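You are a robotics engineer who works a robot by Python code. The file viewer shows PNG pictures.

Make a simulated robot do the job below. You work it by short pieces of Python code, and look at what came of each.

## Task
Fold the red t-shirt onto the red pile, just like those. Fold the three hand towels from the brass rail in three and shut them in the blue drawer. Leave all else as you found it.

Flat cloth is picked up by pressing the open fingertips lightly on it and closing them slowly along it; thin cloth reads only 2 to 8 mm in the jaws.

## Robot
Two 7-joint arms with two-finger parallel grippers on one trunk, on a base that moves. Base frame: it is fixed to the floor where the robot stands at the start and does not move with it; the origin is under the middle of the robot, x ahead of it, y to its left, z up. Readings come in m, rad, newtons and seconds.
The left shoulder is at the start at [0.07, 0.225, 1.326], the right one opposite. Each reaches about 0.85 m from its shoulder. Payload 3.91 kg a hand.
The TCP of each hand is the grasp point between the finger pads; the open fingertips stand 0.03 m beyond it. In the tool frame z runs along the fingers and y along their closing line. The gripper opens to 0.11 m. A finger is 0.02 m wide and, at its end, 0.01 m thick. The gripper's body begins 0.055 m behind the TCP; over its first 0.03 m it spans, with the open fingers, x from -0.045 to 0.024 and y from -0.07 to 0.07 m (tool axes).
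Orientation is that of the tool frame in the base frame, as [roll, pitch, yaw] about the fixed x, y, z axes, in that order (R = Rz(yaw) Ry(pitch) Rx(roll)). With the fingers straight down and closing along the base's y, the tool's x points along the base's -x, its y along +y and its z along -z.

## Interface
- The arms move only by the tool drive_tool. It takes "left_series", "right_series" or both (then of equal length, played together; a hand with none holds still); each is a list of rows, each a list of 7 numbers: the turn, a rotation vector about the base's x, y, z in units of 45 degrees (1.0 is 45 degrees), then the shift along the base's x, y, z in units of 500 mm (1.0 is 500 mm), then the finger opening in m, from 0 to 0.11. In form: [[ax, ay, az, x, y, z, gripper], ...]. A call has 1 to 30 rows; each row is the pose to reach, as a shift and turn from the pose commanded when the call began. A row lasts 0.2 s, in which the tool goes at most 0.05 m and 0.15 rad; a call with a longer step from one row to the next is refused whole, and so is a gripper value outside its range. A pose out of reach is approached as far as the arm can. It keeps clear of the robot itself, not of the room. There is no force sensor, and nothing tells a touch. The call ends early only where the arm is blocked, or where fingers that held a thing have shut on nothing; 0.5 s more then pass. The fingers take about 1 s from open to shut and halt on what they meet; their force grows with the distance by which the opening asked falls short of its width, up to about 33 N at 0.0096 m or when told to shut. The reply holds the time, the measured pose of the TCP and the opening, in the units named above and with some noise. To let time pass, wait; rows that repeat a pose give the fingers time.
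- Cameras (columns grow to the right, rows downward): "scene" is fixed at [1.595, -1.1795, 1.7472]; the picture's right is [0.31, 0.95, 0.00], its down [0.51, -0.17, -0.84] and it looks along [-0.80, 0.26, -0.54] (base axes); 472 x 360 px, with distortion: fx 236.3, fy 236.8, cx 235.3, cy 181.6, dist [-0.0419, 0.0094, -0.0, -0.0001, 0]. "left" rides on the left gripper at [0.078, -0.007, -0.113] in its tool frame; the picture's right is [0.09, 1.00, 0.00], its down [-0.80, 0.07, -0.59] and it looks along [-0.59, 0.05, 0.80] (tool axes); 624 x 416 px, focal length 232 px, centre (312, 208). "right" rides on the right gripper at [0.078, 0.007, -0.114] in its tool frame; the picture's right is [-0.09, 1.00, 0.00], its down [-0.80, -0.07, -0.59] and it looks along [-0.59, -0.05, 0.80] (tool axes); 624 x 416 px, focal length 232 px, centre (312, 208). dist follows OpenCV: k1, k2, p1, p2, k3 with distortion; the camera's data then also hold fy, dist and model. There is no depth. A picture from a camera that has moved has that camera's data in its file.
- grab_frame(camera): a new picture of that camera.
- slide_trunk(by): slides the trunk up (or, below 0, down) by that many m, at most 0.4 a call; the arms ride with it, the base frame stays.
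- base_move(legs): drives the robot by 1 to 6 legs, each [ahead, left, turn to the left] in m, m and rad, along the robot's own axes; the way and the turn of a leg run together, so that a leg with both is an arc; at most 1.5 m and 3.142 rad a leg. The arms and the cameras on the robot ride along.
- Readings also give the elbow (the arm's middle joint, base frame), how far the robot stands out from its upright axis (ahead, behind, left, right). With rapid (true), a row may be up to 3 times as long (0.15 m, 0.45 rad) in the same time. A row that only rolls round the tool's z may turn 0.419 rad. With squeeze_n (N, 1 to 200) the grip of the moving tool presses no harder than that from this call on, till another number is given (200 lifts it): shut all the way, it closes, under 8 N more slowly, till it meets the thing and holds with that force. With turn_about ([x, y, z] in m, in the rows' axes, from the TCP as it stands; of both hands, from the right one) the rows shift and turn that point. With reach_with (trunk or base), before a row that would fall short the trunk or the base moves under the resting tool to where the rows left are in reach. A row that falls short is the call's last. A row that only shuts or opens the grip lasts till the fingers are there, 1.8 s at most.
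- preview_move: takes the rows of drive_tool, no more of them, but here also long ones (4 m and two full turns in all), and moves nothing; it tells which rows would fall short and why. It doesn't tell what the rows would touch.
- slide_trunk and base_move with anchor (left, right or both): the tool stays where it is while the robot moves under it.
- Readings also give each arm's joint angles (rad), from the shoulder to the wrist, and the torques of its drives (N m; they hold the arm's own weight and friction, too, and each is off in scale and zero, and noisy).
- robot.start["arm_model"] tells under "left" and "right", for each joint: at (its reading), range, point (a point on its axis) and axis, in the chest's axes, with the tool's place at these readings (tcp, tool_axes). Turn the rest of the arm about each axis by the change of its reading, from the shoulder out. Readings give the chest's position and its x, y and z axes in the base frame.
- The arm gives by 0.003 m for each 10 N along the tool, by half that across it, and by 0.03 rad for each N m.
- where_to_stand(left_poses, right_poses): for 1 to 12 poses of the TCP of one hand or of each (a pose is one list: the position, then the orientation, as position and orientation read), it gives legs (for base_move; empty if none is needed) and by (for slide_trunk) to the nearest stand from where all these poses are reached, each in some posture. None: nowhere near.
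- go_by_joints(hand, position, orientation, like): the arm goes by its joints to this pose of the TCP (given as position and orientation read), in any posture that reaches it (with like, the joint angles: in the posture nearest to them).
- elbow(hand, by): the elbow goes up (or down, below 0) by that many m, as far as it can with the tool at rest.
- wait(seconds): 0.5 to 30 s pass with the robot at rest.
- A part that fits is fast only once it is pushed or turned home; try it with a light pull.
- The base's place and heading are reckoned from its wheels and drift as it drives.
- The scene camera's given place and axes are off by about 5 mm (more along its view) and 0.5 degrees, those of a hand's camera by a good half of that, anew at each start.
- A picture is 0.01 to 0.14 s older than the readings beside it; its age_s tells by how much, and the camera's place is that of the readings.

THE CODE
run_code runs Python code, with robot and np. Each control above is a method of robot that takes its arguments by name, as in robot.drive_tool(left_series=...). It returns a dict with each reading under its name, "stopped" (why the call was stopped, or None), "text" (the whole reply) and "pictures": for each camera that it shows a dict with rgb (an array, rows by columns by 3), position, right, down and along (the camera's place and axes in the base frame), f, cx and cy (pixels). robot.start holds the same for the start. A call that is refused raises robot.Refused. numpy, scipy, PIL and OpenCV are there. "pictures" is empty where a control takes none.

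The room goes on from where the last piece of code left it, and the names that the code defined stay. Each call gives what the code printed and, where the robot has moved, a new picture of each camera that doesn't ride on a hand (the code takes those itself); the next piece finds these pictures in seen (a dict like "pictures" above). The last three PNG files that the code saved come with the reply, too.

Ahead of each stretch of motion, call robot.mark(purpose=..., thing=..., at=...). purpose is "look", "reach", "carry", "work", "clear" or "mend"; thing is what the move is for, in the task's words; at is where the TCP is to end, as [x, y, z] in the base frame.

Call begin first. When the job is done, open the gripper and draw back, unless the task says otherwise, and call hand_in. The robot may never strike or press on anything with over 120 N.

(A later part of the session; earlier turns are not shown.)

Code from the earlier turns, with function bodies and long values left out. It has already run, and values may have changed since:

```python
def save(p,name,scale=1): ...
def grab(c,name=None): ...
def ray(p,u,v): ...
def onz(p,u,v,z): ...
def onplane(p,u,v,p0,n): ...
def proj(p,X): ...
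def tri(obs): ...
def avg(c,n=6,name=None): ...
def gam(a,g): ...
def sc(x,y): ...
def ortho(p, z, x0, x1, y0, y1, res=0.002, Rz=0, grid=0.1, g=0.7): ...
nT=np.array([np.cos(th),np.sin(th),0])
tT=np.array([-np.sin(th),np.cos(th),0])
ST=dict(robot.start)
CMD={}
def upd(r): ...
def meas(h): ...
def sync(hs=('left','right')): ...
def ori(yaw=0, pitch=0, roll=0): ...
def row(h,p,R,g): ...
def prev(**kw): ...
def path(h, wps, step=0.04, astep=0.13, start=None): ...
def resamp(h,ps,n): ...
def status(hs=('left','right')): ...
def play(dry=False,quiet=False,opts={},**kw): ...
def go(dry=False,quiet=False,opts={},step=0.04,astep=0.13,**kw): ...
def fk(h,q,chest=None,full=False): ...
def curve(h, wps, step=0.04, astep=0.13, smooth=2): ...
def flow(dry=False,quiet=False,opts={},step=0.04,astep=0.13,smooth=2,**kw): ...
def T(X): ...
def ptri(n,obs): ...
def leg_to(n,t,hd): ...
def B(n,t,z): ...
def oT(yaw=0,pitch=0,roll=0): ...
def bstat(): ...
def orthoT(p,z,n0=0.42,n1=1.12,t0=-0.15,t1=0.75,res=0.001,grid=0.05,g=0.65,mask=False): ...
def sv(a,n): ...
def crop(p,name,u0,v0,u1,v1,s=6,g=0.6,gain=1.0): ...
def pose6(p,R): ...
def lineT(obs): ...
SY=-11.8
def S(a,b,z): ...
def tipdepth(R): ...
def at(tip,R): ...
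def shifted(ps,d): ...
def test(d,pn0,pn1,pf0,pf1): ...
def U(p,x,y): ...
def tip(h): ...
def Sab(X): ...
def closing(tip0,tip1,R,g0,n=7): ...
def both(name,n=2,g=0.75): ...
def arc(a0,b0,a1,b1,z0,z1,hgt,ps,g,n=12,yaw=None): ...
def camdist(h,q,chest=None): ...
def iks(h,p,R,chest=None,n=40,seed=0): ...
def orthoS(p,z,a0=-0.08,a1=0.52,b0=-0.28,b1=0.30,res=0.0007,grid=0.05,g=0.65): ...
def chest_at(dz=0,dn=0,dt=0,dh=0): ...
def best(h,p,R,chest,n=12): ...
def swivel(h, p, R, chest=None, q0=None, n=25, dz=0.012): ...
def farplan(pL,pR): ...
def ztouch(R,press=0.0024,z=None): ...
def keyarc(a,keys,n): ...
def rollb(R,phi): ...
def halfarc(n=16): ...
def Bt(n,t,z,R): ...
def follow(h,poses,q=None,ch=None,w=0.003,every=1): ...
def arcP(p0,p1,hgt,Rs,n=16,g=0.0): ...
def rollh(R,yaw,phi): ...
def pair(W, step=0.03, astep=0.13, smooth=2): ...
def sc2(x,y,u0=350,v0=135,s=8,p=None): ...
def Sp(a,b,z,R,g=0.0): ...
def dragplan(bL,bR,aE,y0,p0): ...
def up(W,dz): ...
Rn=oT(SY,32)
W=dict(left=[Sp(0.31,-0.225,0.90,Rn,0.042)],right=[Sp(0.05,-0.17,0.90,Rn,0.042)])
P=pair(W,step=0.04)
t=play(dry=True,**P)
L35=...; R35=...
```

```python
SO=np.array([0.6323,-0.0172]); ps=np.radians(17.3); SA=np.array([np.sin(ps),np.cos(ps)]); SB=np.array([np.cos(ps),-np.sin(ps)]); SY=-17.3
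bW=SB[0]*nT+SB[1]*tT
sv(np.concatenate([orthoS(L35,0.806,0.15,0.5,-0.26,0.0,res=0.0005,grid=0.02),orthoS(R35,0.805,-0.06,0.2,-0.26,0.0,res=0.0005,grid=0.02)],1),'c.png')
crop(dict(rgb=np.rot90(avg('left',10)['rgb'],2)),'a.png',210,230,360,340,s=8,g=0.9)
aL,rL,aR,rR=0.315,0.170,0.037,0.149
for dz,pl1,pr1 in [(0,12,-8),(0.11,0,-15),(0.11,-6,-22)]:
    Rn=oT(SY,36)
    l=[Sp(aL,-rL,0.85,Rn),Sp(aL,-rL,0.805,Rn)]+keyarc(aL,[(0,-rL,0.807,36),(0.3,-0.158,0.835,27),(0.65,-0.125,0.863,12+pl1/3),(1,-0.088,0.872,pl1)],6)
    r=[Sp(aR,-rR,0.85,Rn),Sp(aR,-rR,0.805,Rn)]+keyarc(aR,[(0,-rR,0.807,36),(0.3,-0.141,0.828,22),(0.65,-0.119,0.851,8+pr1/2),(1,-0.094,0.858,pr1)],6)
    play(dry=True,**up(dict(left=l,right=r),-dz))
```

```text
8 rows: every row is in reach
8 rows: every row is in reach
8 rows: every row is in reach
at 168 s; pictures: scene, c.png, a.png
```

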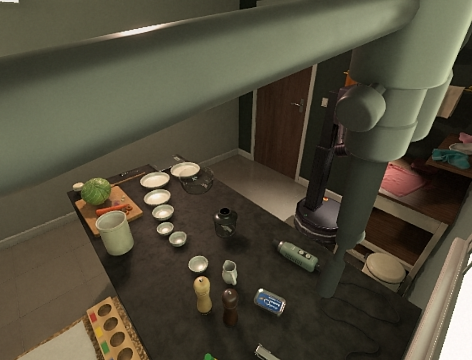

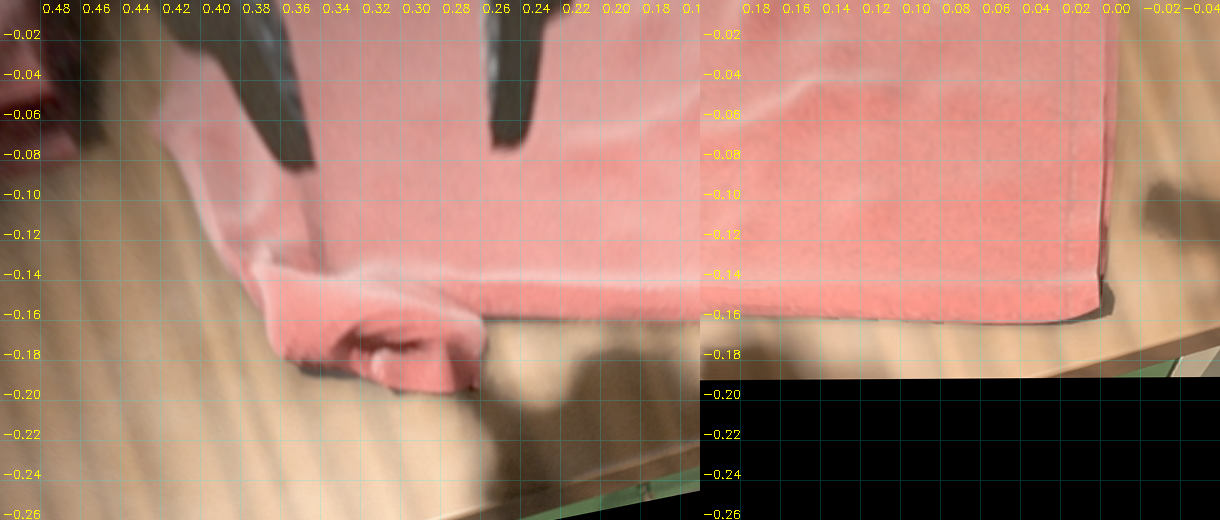

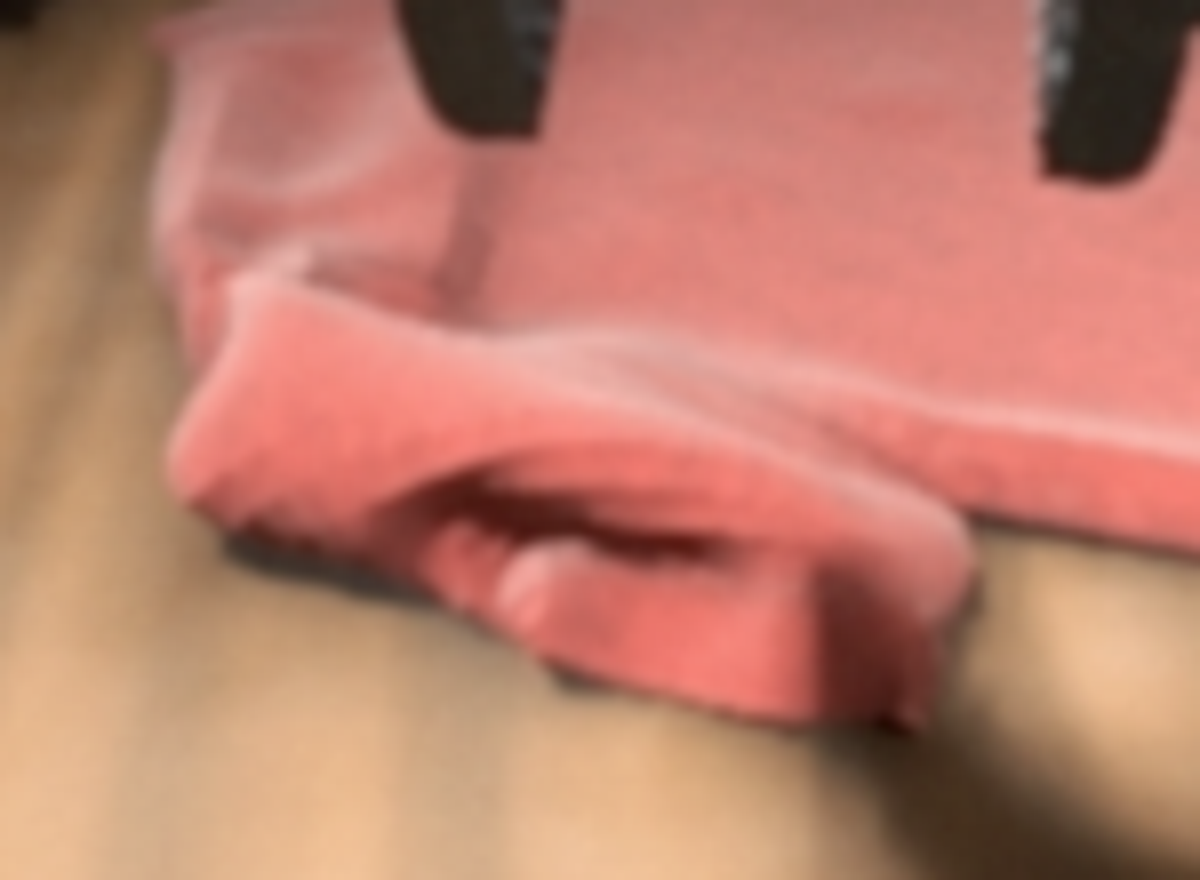

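```python
Rn=oT(SY,36); zn=ztouch(Rn)
aL,rL,aR,rR=0.293,0.183,0.035,0.146
go(left=[Sp(aL,-rL-0.006,zn+0.03,Rn,0.04)+(0.03,),Sp(aL,-rL,zn+0.008,Rn,0.04)+(0.015,),Sp(aL,-rL,zn,Rn,0.04)+(0.008,)],right=[Sp(aR,-rR,zn+0.008,Rn,0.042)+(0.025,),Sp(aR,-rR,zn,Rn,0.042)+(0.008,)])
robot.mark(purpose="work",thing="red t-shirt",at=list(at(S(aL+0.004,-rL,zn),Rn)))
pl=closing(S(aL,-rL,zn),S(aL+0.006,-rL,zn),Rn,0.04); pr=closing(S(aR,-rR,zn),S(aR+0.014,-rR,zn),Rn,0.042)
play(left=pl+[pl[-1]],right=pr+[pr[-1]])
L36,R36=both('36')
```

```text
left p [0.3422 0.5148 0.8318] err mm [-0.  -0.3  2.5] ang [ 0.    -0.004  0.007] gap 0.0394 elb [-0.088, 0.409, 1.123] 
    q [-0.862, 0.262, 0.03, 2.112, -0.262, -0.574, 0.171] tau [-4.27, 1.16, 0.52, 5.85, -0.16, -0.32, -0.13]
right p [0.4129 0.2643 0.8318] err mm [-0.6 -0.1  2.5] ang [-0.004 -0.004  0.002] gap 0.0424 elb [0.512, -0.012, 1.096] 
    q [0.632, 0.422, -1.864, 1.906, -0.49, -1.676, 2.58] tau [6.7, -1.29, 4.57, 5.12, 0.14, 0.59, -0.05]
t 169.7 base [0.1622, 0.1949, 0.44] chest [0.1639, 0.1918, 1.3263] out [0.33, 0.26, 0.36, 0.4]
left p [0.3412 0.5191 0.8318] err mm [-0.2 -2.   2.5] ang [-0.    -0.007  0.   ] gap 0.0043 elb [-0.089, 0.413, 1.123] 
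    q [-0.86, 0.274, 0.049, 2.108, -0.29, -0.564, 0.192] tau [-3.2, 2.55, 2.31, 6.26, 0.53, -0.42, -0.13]
right p [0.41   0.2779 0.8317] err mm [-1.6 -0.4  2.4] ang [-0.    -0.009 -0.003] gap 0.003 elb [0.507, -0.002, 1.09] 
    q [0.616, 0.384, -1.841, 1.873, -0.482, -1.688, 2.559] tau [5.87, -2.13, 4.27, 5.22, 0.23, 0.83, -0.02]
t 172.0 base [0.1622, 0.1949, 0.44] chest [0.164, 0.1914, 1.326] out [0.33, 0.26, 0.37, 0.38]
at 172 s; pictures: scene, a.png, b.png
```

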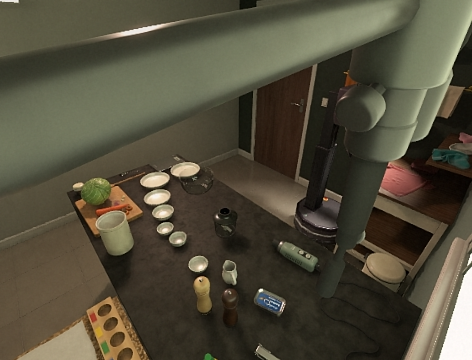

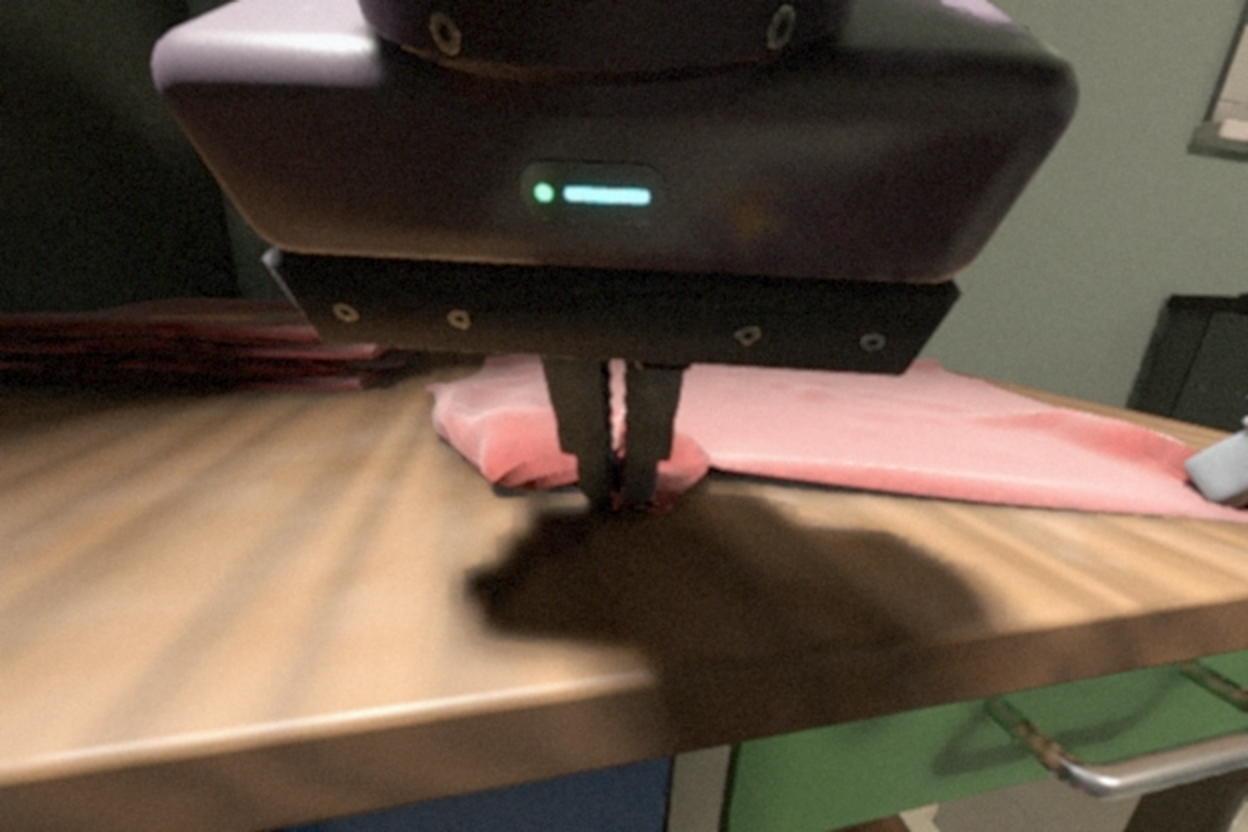

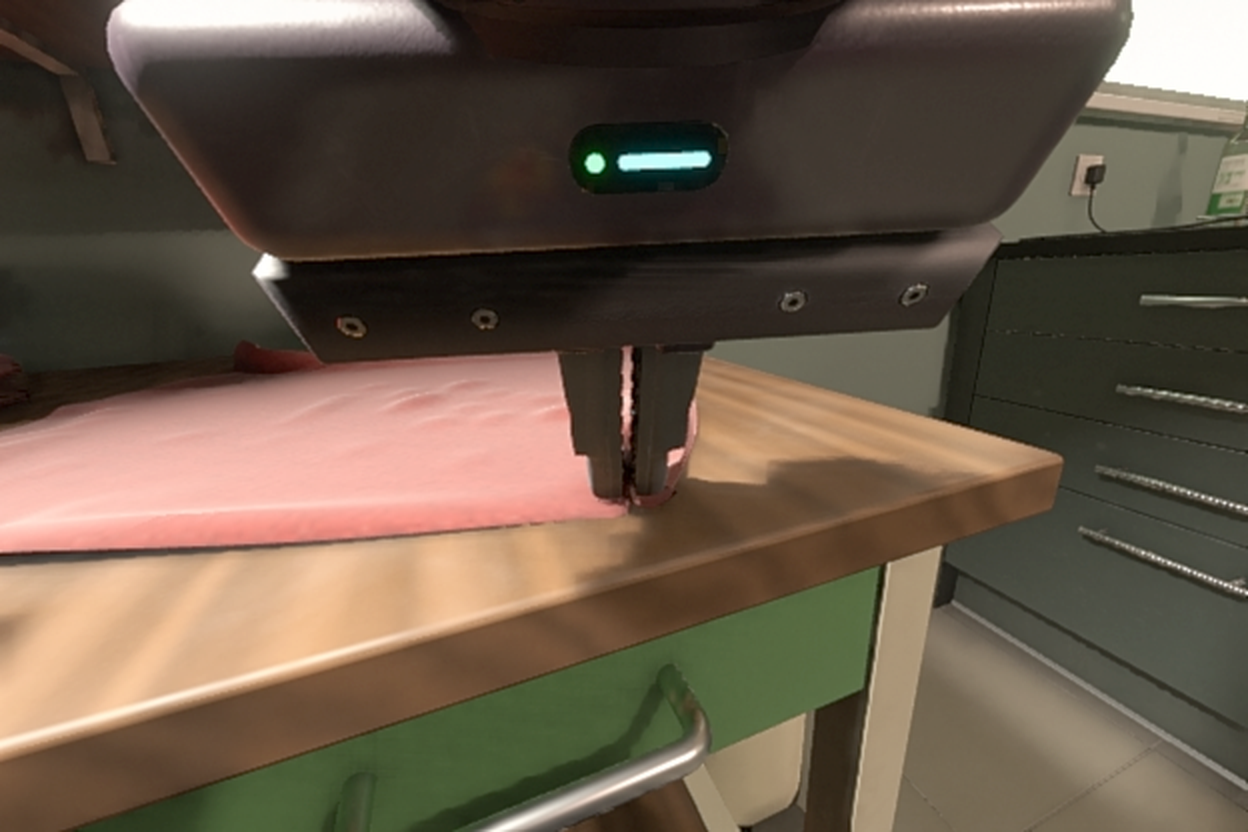

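```python
aL1,aR1=aL+0.006,aR+0.014
AL=keyarc(aL1,[(0,-rL,0.808,36),(0.3,-0.174,0.845,30),(0.65,-0.138,0.882,23),(1,-0.095,0.893,17)],10)
AR=keyarc(aR1,[(0,-rR,0.808,36),(0.3,-0.141,0.828,23),(0.65,-0.122,0.850,7),(1,-0.100,0.857,-8)],10)
t=play(dry=True,left=AL,right=AR)
if 'fall short' not in t:
    robot.mark(purpose="work",thing="red t-shirt",at=list(AL[-1][0]))
    play(left=AL,right=AR); bstat()
    L37,R37=both('37')
    sv(np.concatenate([orthoS(L37,0.805,0.05,0.5,-0.2,0.1,res=0.0007,grid=0.02),orthoS(R37,0.805,-0.08,0.35,-0.2,0.1,res=0.0007,grid=0.02)],1),'c.png')
```

```text
10 rows: every row is in reach
left p [0.4367 0.534  0.9217] err mm [-0.7 -0.   0. ] ang [ 0.004 -0.001  0.001] gap 0.0042 elb [0.117, 0.689, 1.183] 
    q [0.529, 1.016, -0.944, 2.105, -1.211, -0.73, 1.983] tau [8.09, 5.36, 8.16, 4.65, 0.5, -0.28, -0.1]
right p [0.4786 0.2877 0.887 ] err mm [-0.2  0.3  0.3] ang [-0.     0.     0.002] gap 0.003 elb [0.27, 0.018, 1.029] 
    q [-0.215, -0.051, -0.431, 1.932, -0.148, -1.861, 0.862] tau [4.92, -3.86, -2.12, 8.69, -0.15, -0.27, 0.03]
t 177.5 base [0.1622, 0.1949, 0.44] chest [0.1662, 0.1945, 1.325] out [0.42, 0.26, 0.55, 0.28]
base T [0.2294 0.1081 0.    ] 0.21014298575622092
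left T [0.6215 0.2994 0.9217] elbow T [0.3972 0.575  1.183 ]
right T [0.5553 0.0585 0.887 ] elbow T [ 0.2523 -0.0978  1.029 ]
at 179 s; pictures: scene, a.png, b.png, c.png
```

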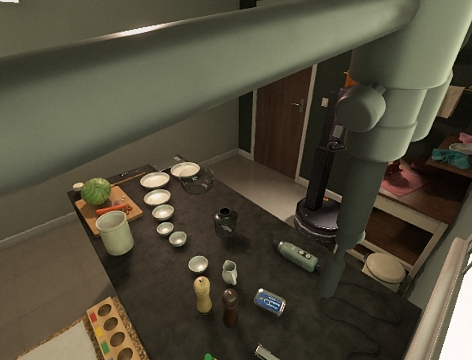

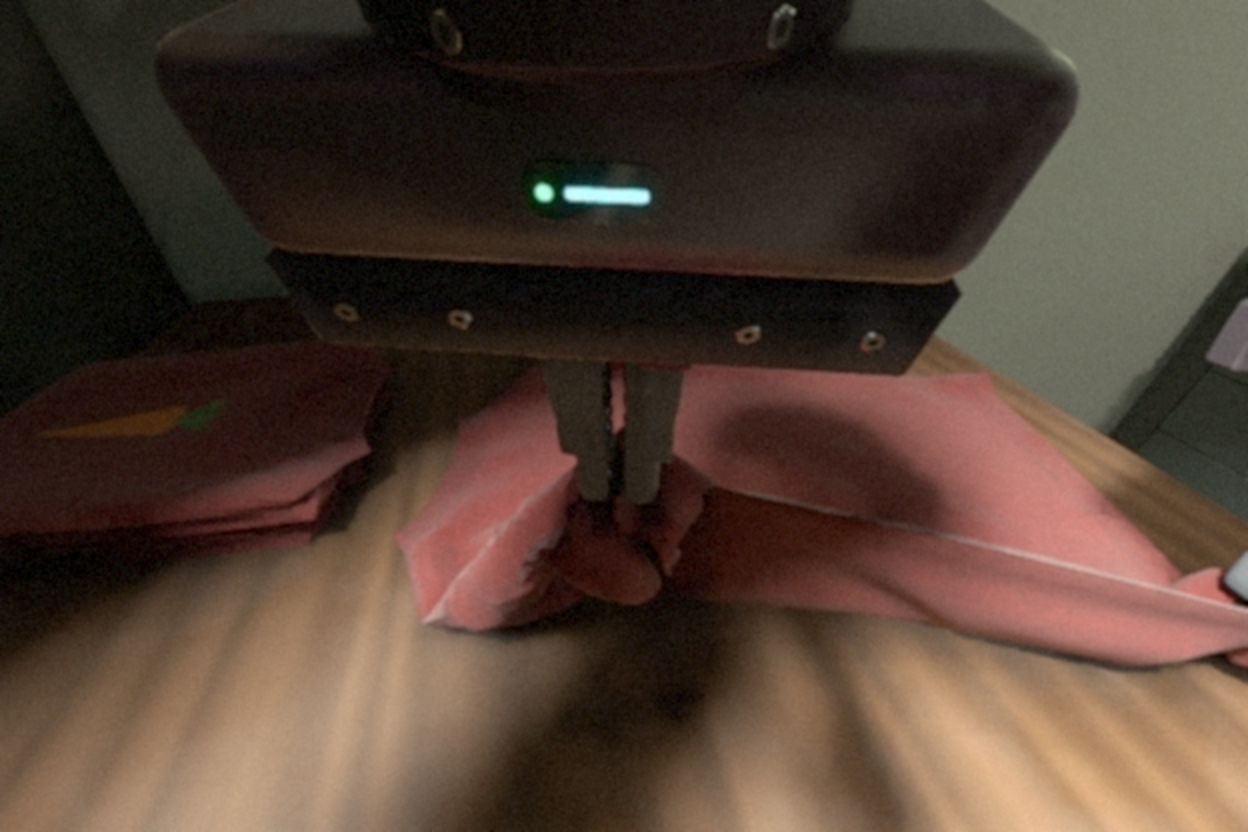

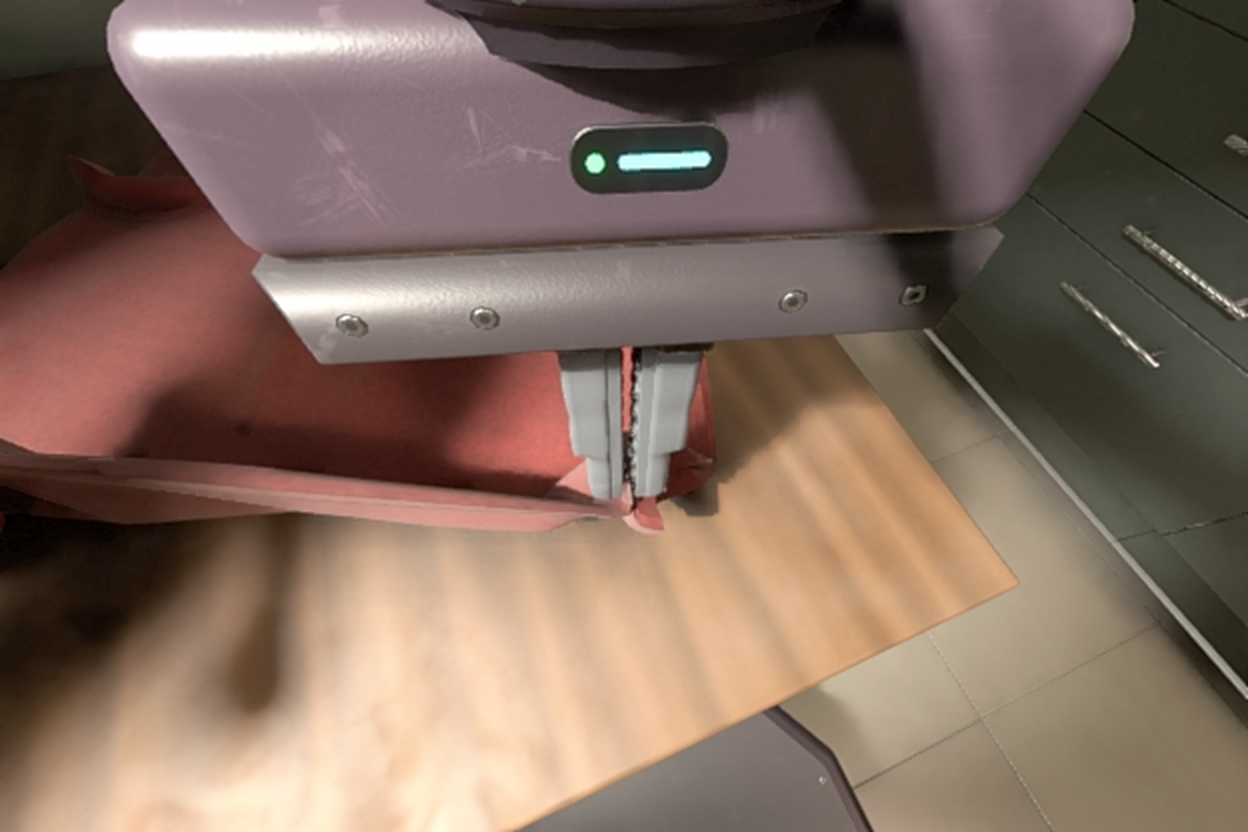

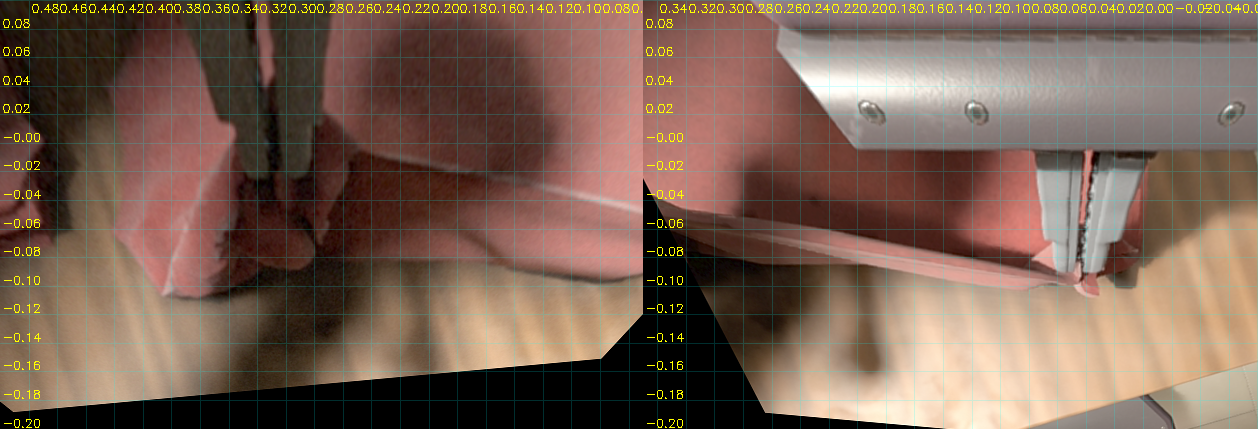

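```python
for pe in (0,5,10):
    Wd=dict(left=[Sp(aL1+0.004,-0.062,0.874,oT(SY,pe))+(0.012,)],right=[Sp(aR1,-0.090,0.855,oT(SY,-8))+(0.005,)])
    t=go(dry=True,**Wd)
    if 'fall short' not in t: break
print(pe)
go(**Wd,quiet=True)
robot.mark(purpose="clear",thing="red t-shirt",at=list(CMD['left'][0]))
go(right=[(None,None,0.05)],quiet=True)
go(left=[(None,None,0.05)],quiet=True); bstat()
L38,R38=both('38',n=4)
sv(np.concatenate([orthoS(L38,0.808,0.05,0.5,-0.2,0.1,res=0.0007,grid=0.02),orthoS(R38,0.808,-0.08,0.35,-0.2,0.1,res=0.0007,grid=0.02)],1),'c.png')
```

```text
4 rows: every row is in reach
0
base T [0.2294 0.1081 0.    ] 0.21014298575622092
left T [0.6631 0.2909 0.9041] elbow T [0.4935 0.5213 1.201 ]
right T [0.5645 0.0559 0.8851] elbow T [ 0.259  -0.0954  1.029 ]
at 184 s; pictures: scene, a.png, b.png, c.png
```

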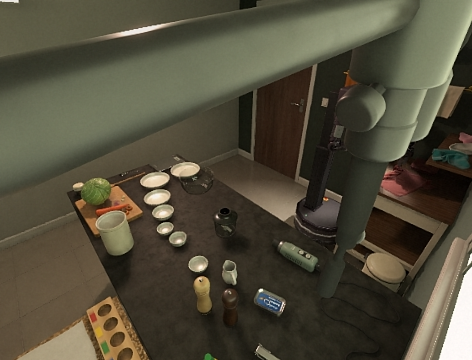

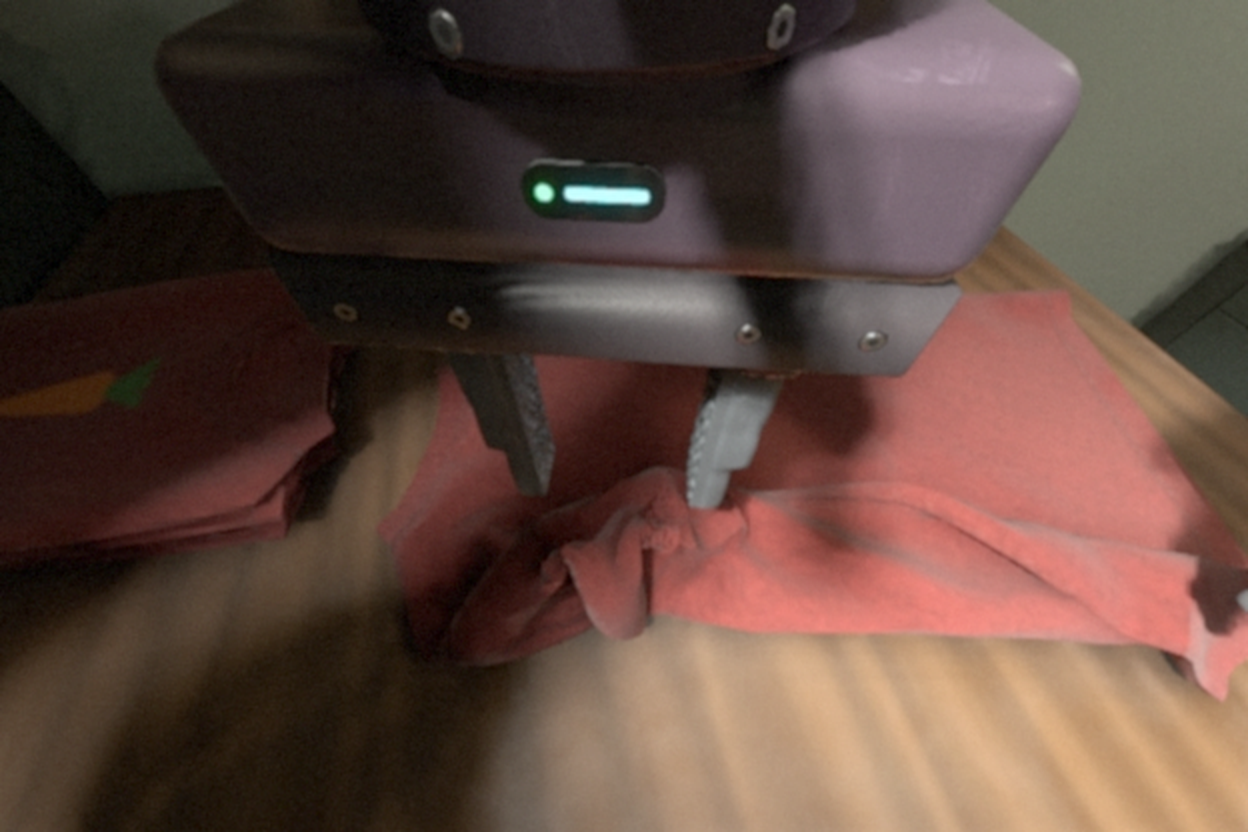

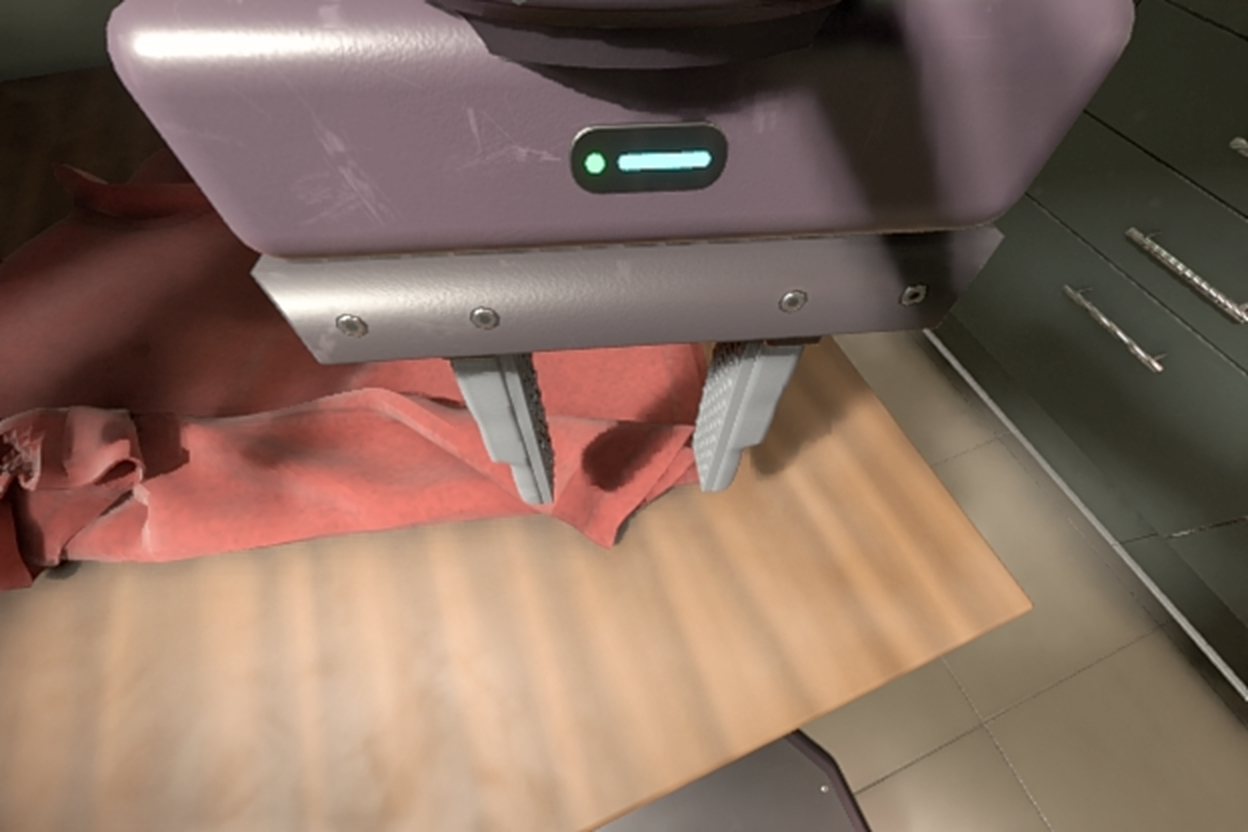

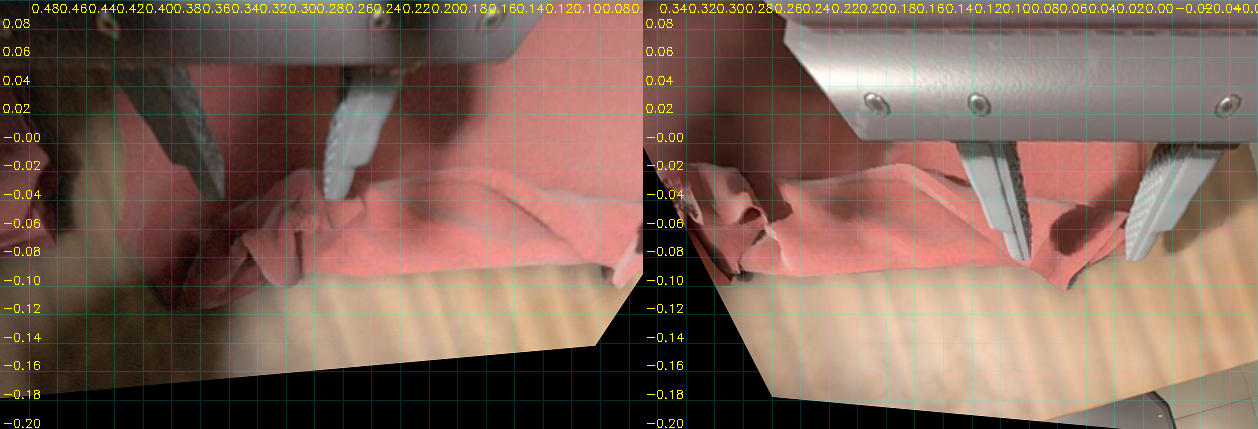

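```python
L38=avg('left',16);R38=avg('right',8)
crop(dict(rgb=np.rot90(L38['rgb'],2)),'a.png',180,210,400,350,s=6,g=0.6)
crop(dict(rgb=np.rot90(R38['rgb'],2)),'b.png',0,180,140,310,s=7,g=0.7)
print(Sab(ptri('sleeve lobe',[U(L38,625,637),U(R38,20,588)])))
print(Sab(ptri('hem corner',[U(L38,1222,697),U(R38,610,547)])))
print(Sab(ptri('armpit',[U(L38,748,535),U(R38,137,455)])))
```

```text
sleeve lobe [0.4425 0.5344 0.8027] T [0.6269 0.2973 0.8027] [array([-0.1,  0.7]), array([ 0.3, -0.6])]
[ 0.2987 -0.0987  0.8027]
hem corner [0.4738 0.2928 0.798 ] T [0.5531 0.0652 0.798 ] [array([-0.5, -1.4]), array([0.1, 1.2])]
[ 0.0551 -0.1001  0.798 ]
armpit [0.4914 0.4908 0.8267] T [0.6528 0.2371 0.8267] [array([-0.3,  3.3]), array([ 0.3, -3.4])]
[ 0.2489 -0.0561  0.8267]
at 184 s; pictures: a.png, b.png
```

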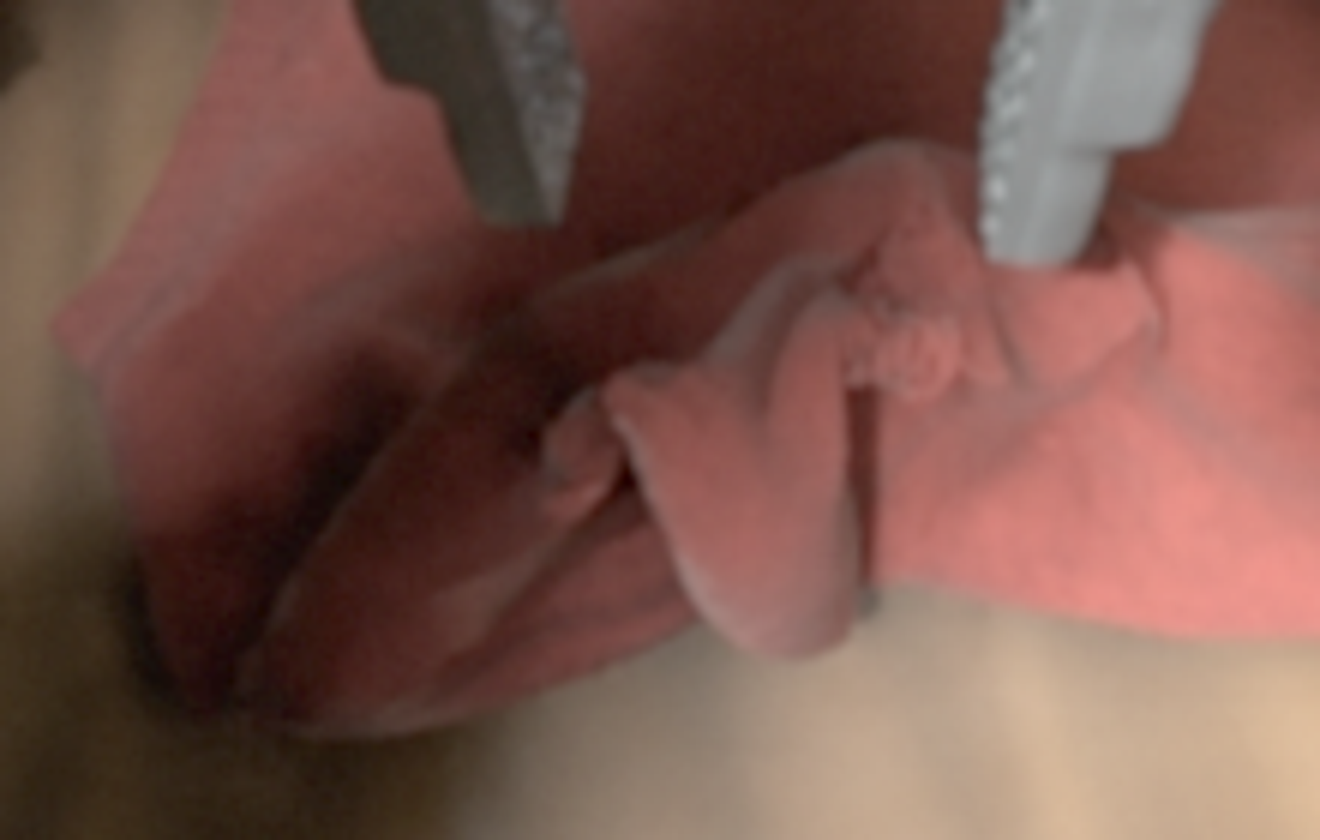

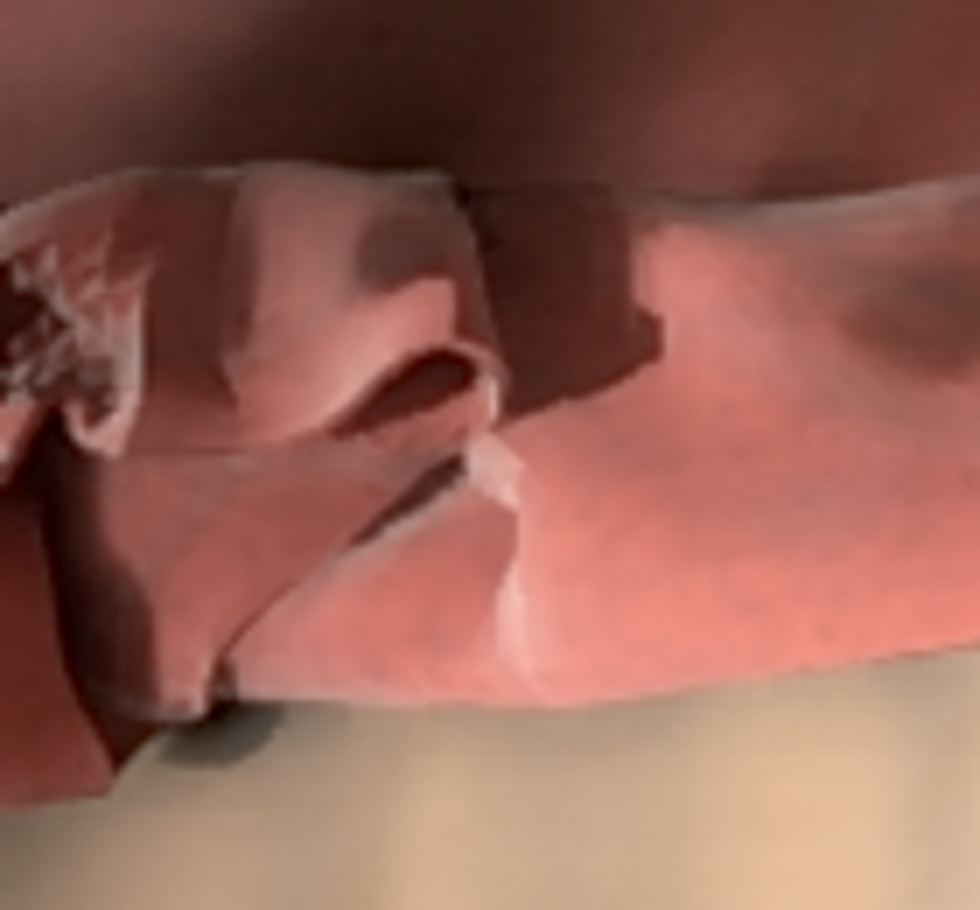

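```python
RL=oT(SY,32);RR=oT(SY,5)
W=dict(left=[Sp(0.31,0.03,0.885,oT(SY,25),0.042),Sp(0.31,0.16,0.86,oT(SY,38),0.042)],right=[Sp(0.045,0.03,0.865,RR,0.042),Sp(0.038,0.14,0.835,RR,0.042)])
P=pair(W,step=0.035); t=play(dry=True,**P)
if 'fall short' not in t:
    robot.mark(purpose="reach",thing="red t-shirt",at=list(S(0.31,0.2,0.83)))
    play(**P); bstat()
    L39,R39=both('39',n=8,g=0.55)
    sv(np.concatenate([orthoS(L39,0.805,0.18,0.48,0.03,0.33,res=0.0005,grid=0.02,g=0.5),orthoS(R39,0.803,-0.08,0.22,0.0,0.30,res=0.0005,grid=0.02)],1),'c.png')
```

```text
8 rows: every row is in reach
left p [0.6782 0.5771 0.8845] err mm [-0.8 -0.7  0.9] ang [-0.     0.     0.002] gap 0.0437 elb [0.253, 0.66, 1.183] 
    q [0.956, 0.639, -1.421, 1.368, -0.482, -0.525, 1.538] tau [13.34, 1.67, 9.51, 4.6, 1.5, -0.1, -0.09]
right p [0.7101 0.3072 0.8656] err mm [-1.3 -0.5  0.7] ang [-0.002  0.002  0.   ] gap 0.0437 elb [0.414, 0.073, 1.046] 
    q [0.304, -0.026, -0.223, 1.358, -0.182, -1.583, 0.703] tau [16.02, -2.38, 0.21, 8.28, 0.13, 0.12, 0.01]
t 186.3 base [0.1622, 0.1949, 0.44] chest [0.1678, 0.1943, 1.3258] out [0.66, 0.26, 0.46, 0.28]
base T [0.2294 0.1081 0.    ] 0.21014298575622092
left T [0.8586 0.2364 0.8845] elbow T [0.5082 0.4912 1.183 ]
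right T [ 0.7734 -0.0217  0.8656] elbow T [ 0.4061 -0.1088  1.046 ]
Traceback (most recent call last):
  File "code79", line 9, in <module>
    sv(np.concatenate([orthoS(L39,0.805,0.18,0.48,0.03,0.33,res=0.0005,grid=0.02,g=0.5),orthoS(R39,0.803,-0.08,0.22,0.0,0.30,res=0.0005,grid=0.02)],1),'c.png')
       ~~~~~~~~~~~~~~^^^^^^^^^^^^^^^^^^^^^^^^^^^^^^^^^^^^^^^^^^^^^^^^^^^^^^^^^^^^^^^^^^^^^^^^^^^^^^^^^^^^^^^^^^^^^^^^^^^^^^^^^^^^^^^^^^^^^^^^^^^^^^^^^
ValueError: all the input array dimensions except for the concatenation axis must match exactly, but along dimension 0, the array at index 0 has size 601 and the array at index 1 has size 600
at 186 s; pictures: scene, a.png, b.png
```

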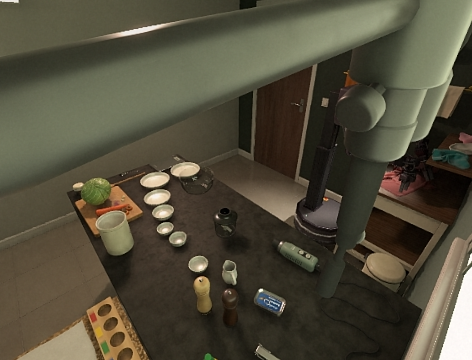

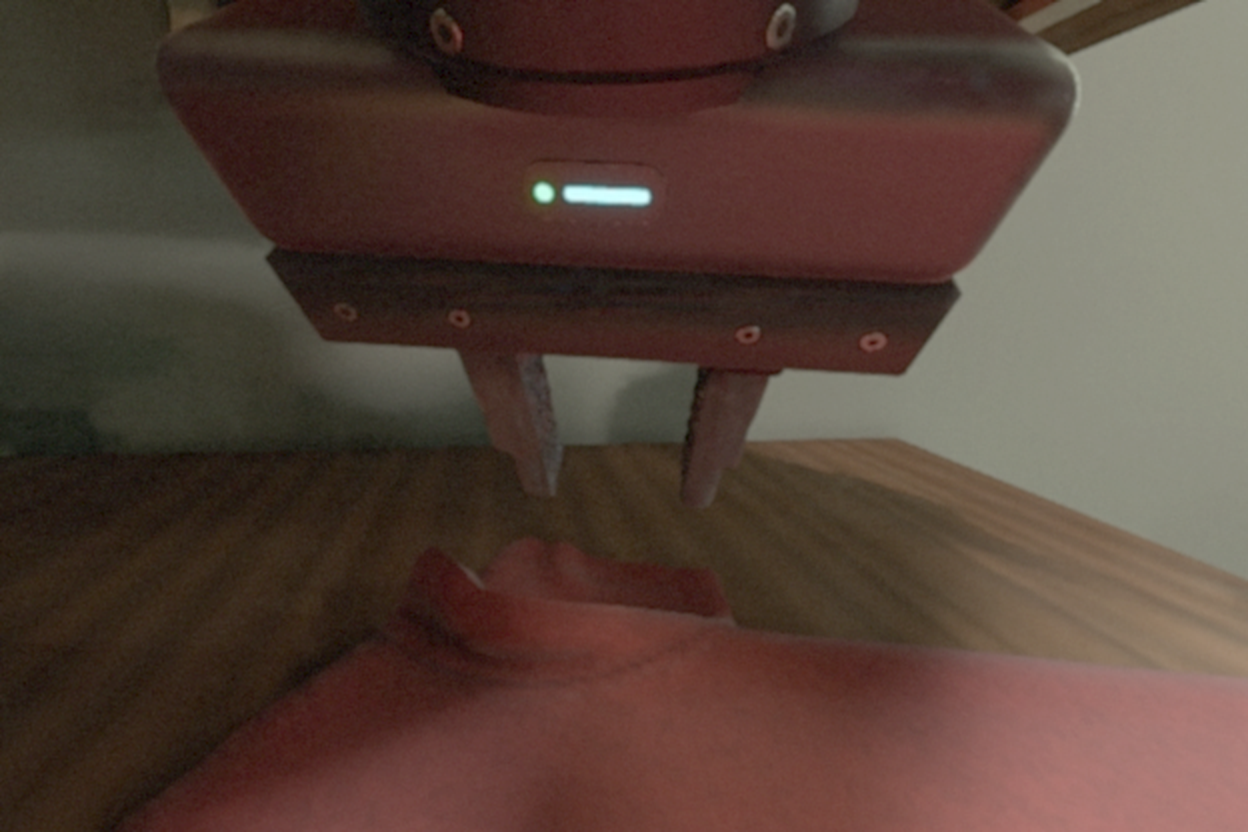

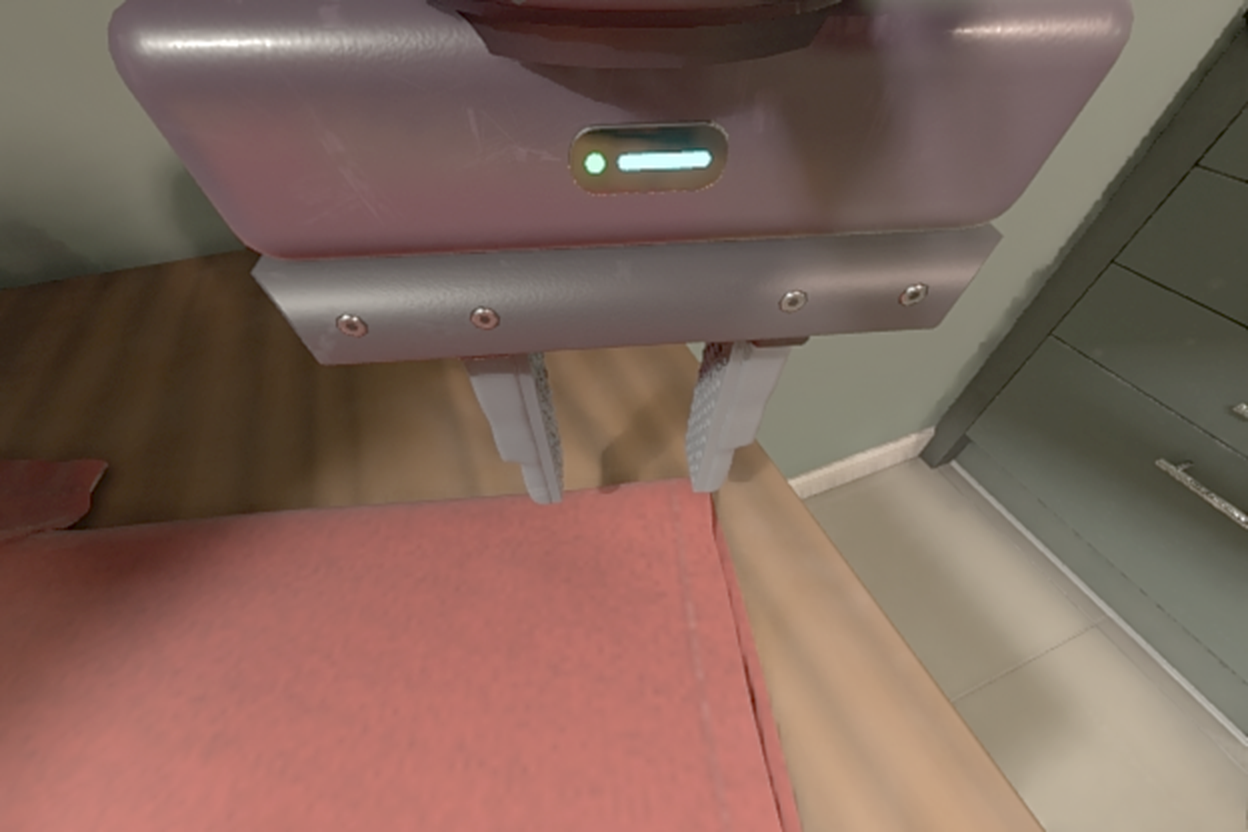

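```python
def cat(ims,ax=1):
    m=min(i.shape[1-ax] for i in ims); return np.concatenate([i[:m] if ax==1 else i[:,:m] for i in ims],ax)
sv(cat([orthoS(L39,0.806,0.18,0.48,0.03,0.33,res=0.0005,grid=0.02,g=0.5),orthoS(R39,0.803,-0.08,0.22,0.0,0.30,res=0.0005,grid=0.02)]),'c.png')
print(Sab(ptri('cuff low',[U(L39,712,570),U(R39,107,463)])))
print(Sab(ptri('ridge top',[U(L39,433,548),U(R38,60,165)])))
```

```text
cuff low [0.7348 0.5432 0.8031] T [0.8955 0.1817 0.8031] [array([-0.7, -3.1]), array([1.7, 2.7])]
[0.2682 0.1922 0.8031]
ridge top [0.6854 0.6487 0.8253] T [0.8954 0.2982 0.8253] [array([ 0.8, -2.7]), array([0.8, 1.8])]
[0.3794 0.1574 0.8253]
at 186 s; pictures: c.png
```

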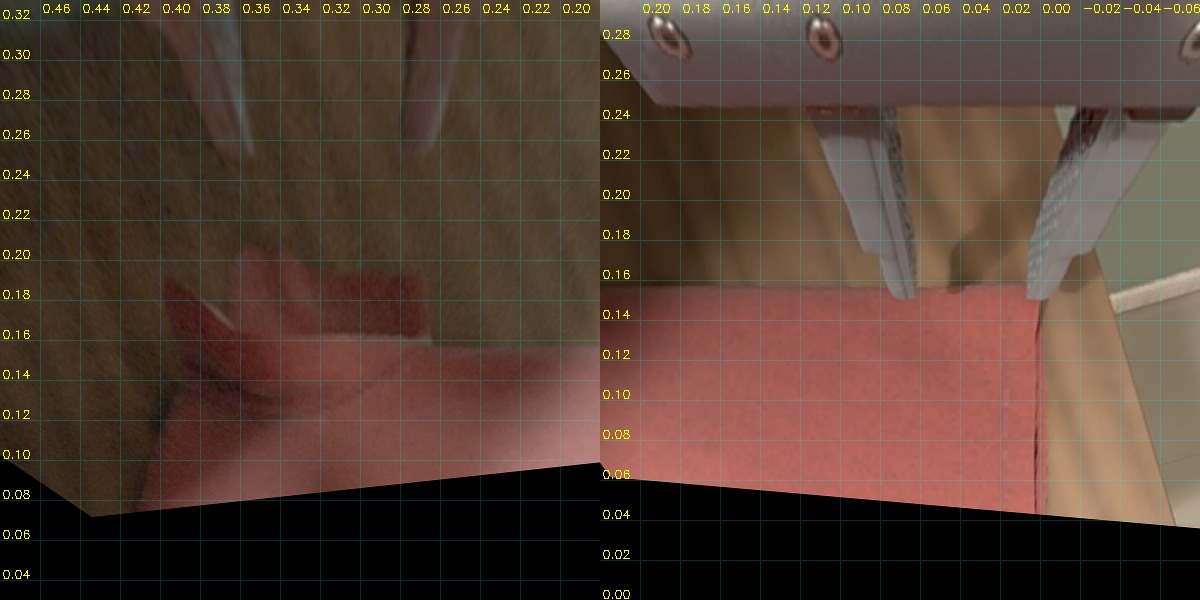

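```python
RL=oT(SY,28);RR=oT(SY,5)
aL,rL,aR,rR=0.333,0.192,0.035,0.148
zl,zr=ztouch(RL,0.0018),ztouch(RR,0.002)
go(left=[Sp(aL,rL+0.003,zl+0.03,RL,0.042)+(0.025,),Sp(aL,rL,zl+0.008,RL,0.042)+(0.015,),Sp(aL,rL,zl,RL,0.042)+(0.008,)],right=[Sp(aR,rR,zr+0.008,RR,0.042)+(0.012,),Sp(aR,rR,zr,RR,0.042)+(0.008,)])
robot.mark(purpose="work",thing="red t-shirt",at=list(at(S(aL-0.005,rL,zl),RL)))
pl=closing(S(aL,rL,zl),S(aL-0.005,rL,zl),RL,0.042); pr=closing(S(aR,rR,zr),S(aR+0.014,rR,zr),RR,0.042)
play(left=pl+[pl[-1]],right=pr+[pr[-1]])
aL1,aR1=aL-0.008,aR+0.014
AL=keyarc(aL1,[(0,rL,0.806,28),(0.3,0.182,0.86,44),(0.65,0.122,0.908,63),(1,0.055,0.918,80)],13)
AR=keyarc(aR1,[(0,rR,0.803,5),(0.3,0.138,0.827,20),(0.65,0.114,0.851,40),(1,0.085,0.859,58)],13)
t=play(dry=True,left=AL,right=AR)
if 'fall short' not in t and min(ST['left_finger_gap'],ST['right_finger_gap'])>0.002:
    robot.mark(purpose="work",thing="red t-shirt",at=list(AL[-1][0]))
    play(left=AL,right=AR); bstat()
L40,R40=both('40',g=0.6)
```

```text
left p [0.7124 0.6052 0.8332] err mm [ 0.4 -0.3  2.2] ang [ 0.002 -0.001  0.001] gap 0.0416 elb [0.319, 0.606, 1.175] 
    q [1.007, 0.358, -1.395, 0.822, -0.646, -0.332, 1.44] tau [13.81, -0.1, 5.53, 3.01, 0.47, -0.11, -0.11]
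right p [0.7192 0.3058 0.8325] err mm [-0.5  0.   2.1] ang [-0.004  0.002 -0.   ] gap 0.0414 elb [0.424, 0.074, 1.049] 
    q [0.337, -0.017, -0.232, 1.225, -0.171, -1.48, 0.696] tau [13.74, -2.23, 1.1, 6.63, 0.1, 0.27, -0.05]
t 188.5 base [0.1622, 0.1949, 0.44] chest [0.1667, 0.1936, 1.3258] out [0.7, 0.26, 0.38, 0.28]
left p [0.7136 0.6005 0.8332] err mm [ 0.9 -0.   2.2] ang [ 0.004 -0.003  0.009] gap 0.0046 elb [0.319, 0.605, 1.174] 
    q [1.004, 0.354, -1.391, 0.833, -0.642, -0.349, 1.449] tau [13.24, -0.19, 5.38, 2.71, 0.5, -0.08, -0.15]
right p [0.7179 0.3188 0.8325] err mm [ 0.1 -0.9  2.1] ang [-0.005 -0.004  0.005] gap 0.0042 elb [0.428, 0.08, 1.052] 
    q [0.358, -0.026, -0.265, 1.197, -0.155, -1.471, 0.709] tau [13.79, -3.19, 0.24, 6.46, 0.01, 0.14, -0.02]
t 190.2 base [0.1622, 0.1949, 0.44] chest [0.1671, 0.1936, 1.3258] out [0.7, 0.26, 0.38, 0.28]
13 rows: every row is in reach
left p [0.5609 0.577  0.9227] err mm [-1.1 -0.1 -0.5] ang [-0.001  0.003 -0.   ] gap 0.0045 elb [0.138, 0.678, 1.163] 
    q [0.614, 0.923, -1.71, 1.676, 0.906, -0.25, 0.988] tau [8.25, 5.43, 6.9, 4.82, 2.11, 0.35, -0.13]
right p [0.6326 0.3081 0.8751] err mm [-0.2 -0.1  0.2] ang [0.002 0.002 0.005] gap 0.004 elb [0.568, 0.026, 1.153] 
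    q [0.967, 0.375, -2.199, 1.609, 1.096, -1.463, 1.272] tau [13.22, -0.76, 8.27, 3.12, 0.91, 0.06, -0.1]
t 193.3 base [0.1622, 0.1949, 0.44] chest [0.1666, 0.1944, 1.3248] out [0.56, 0.26, 0.52, 0.4]
base T [0.2294 0.1081 0.    ] 0.21014298575622092
left T [0.7522 0.2859 0.9227] elbow T [0.4116 0.5562 1.163 ]
right T [0.7035 0.0119 0.8751] elbow T [ 0.5258 -0.2165  1.153 ]
at 194 s; pictures: scene, a.png, b.png
```

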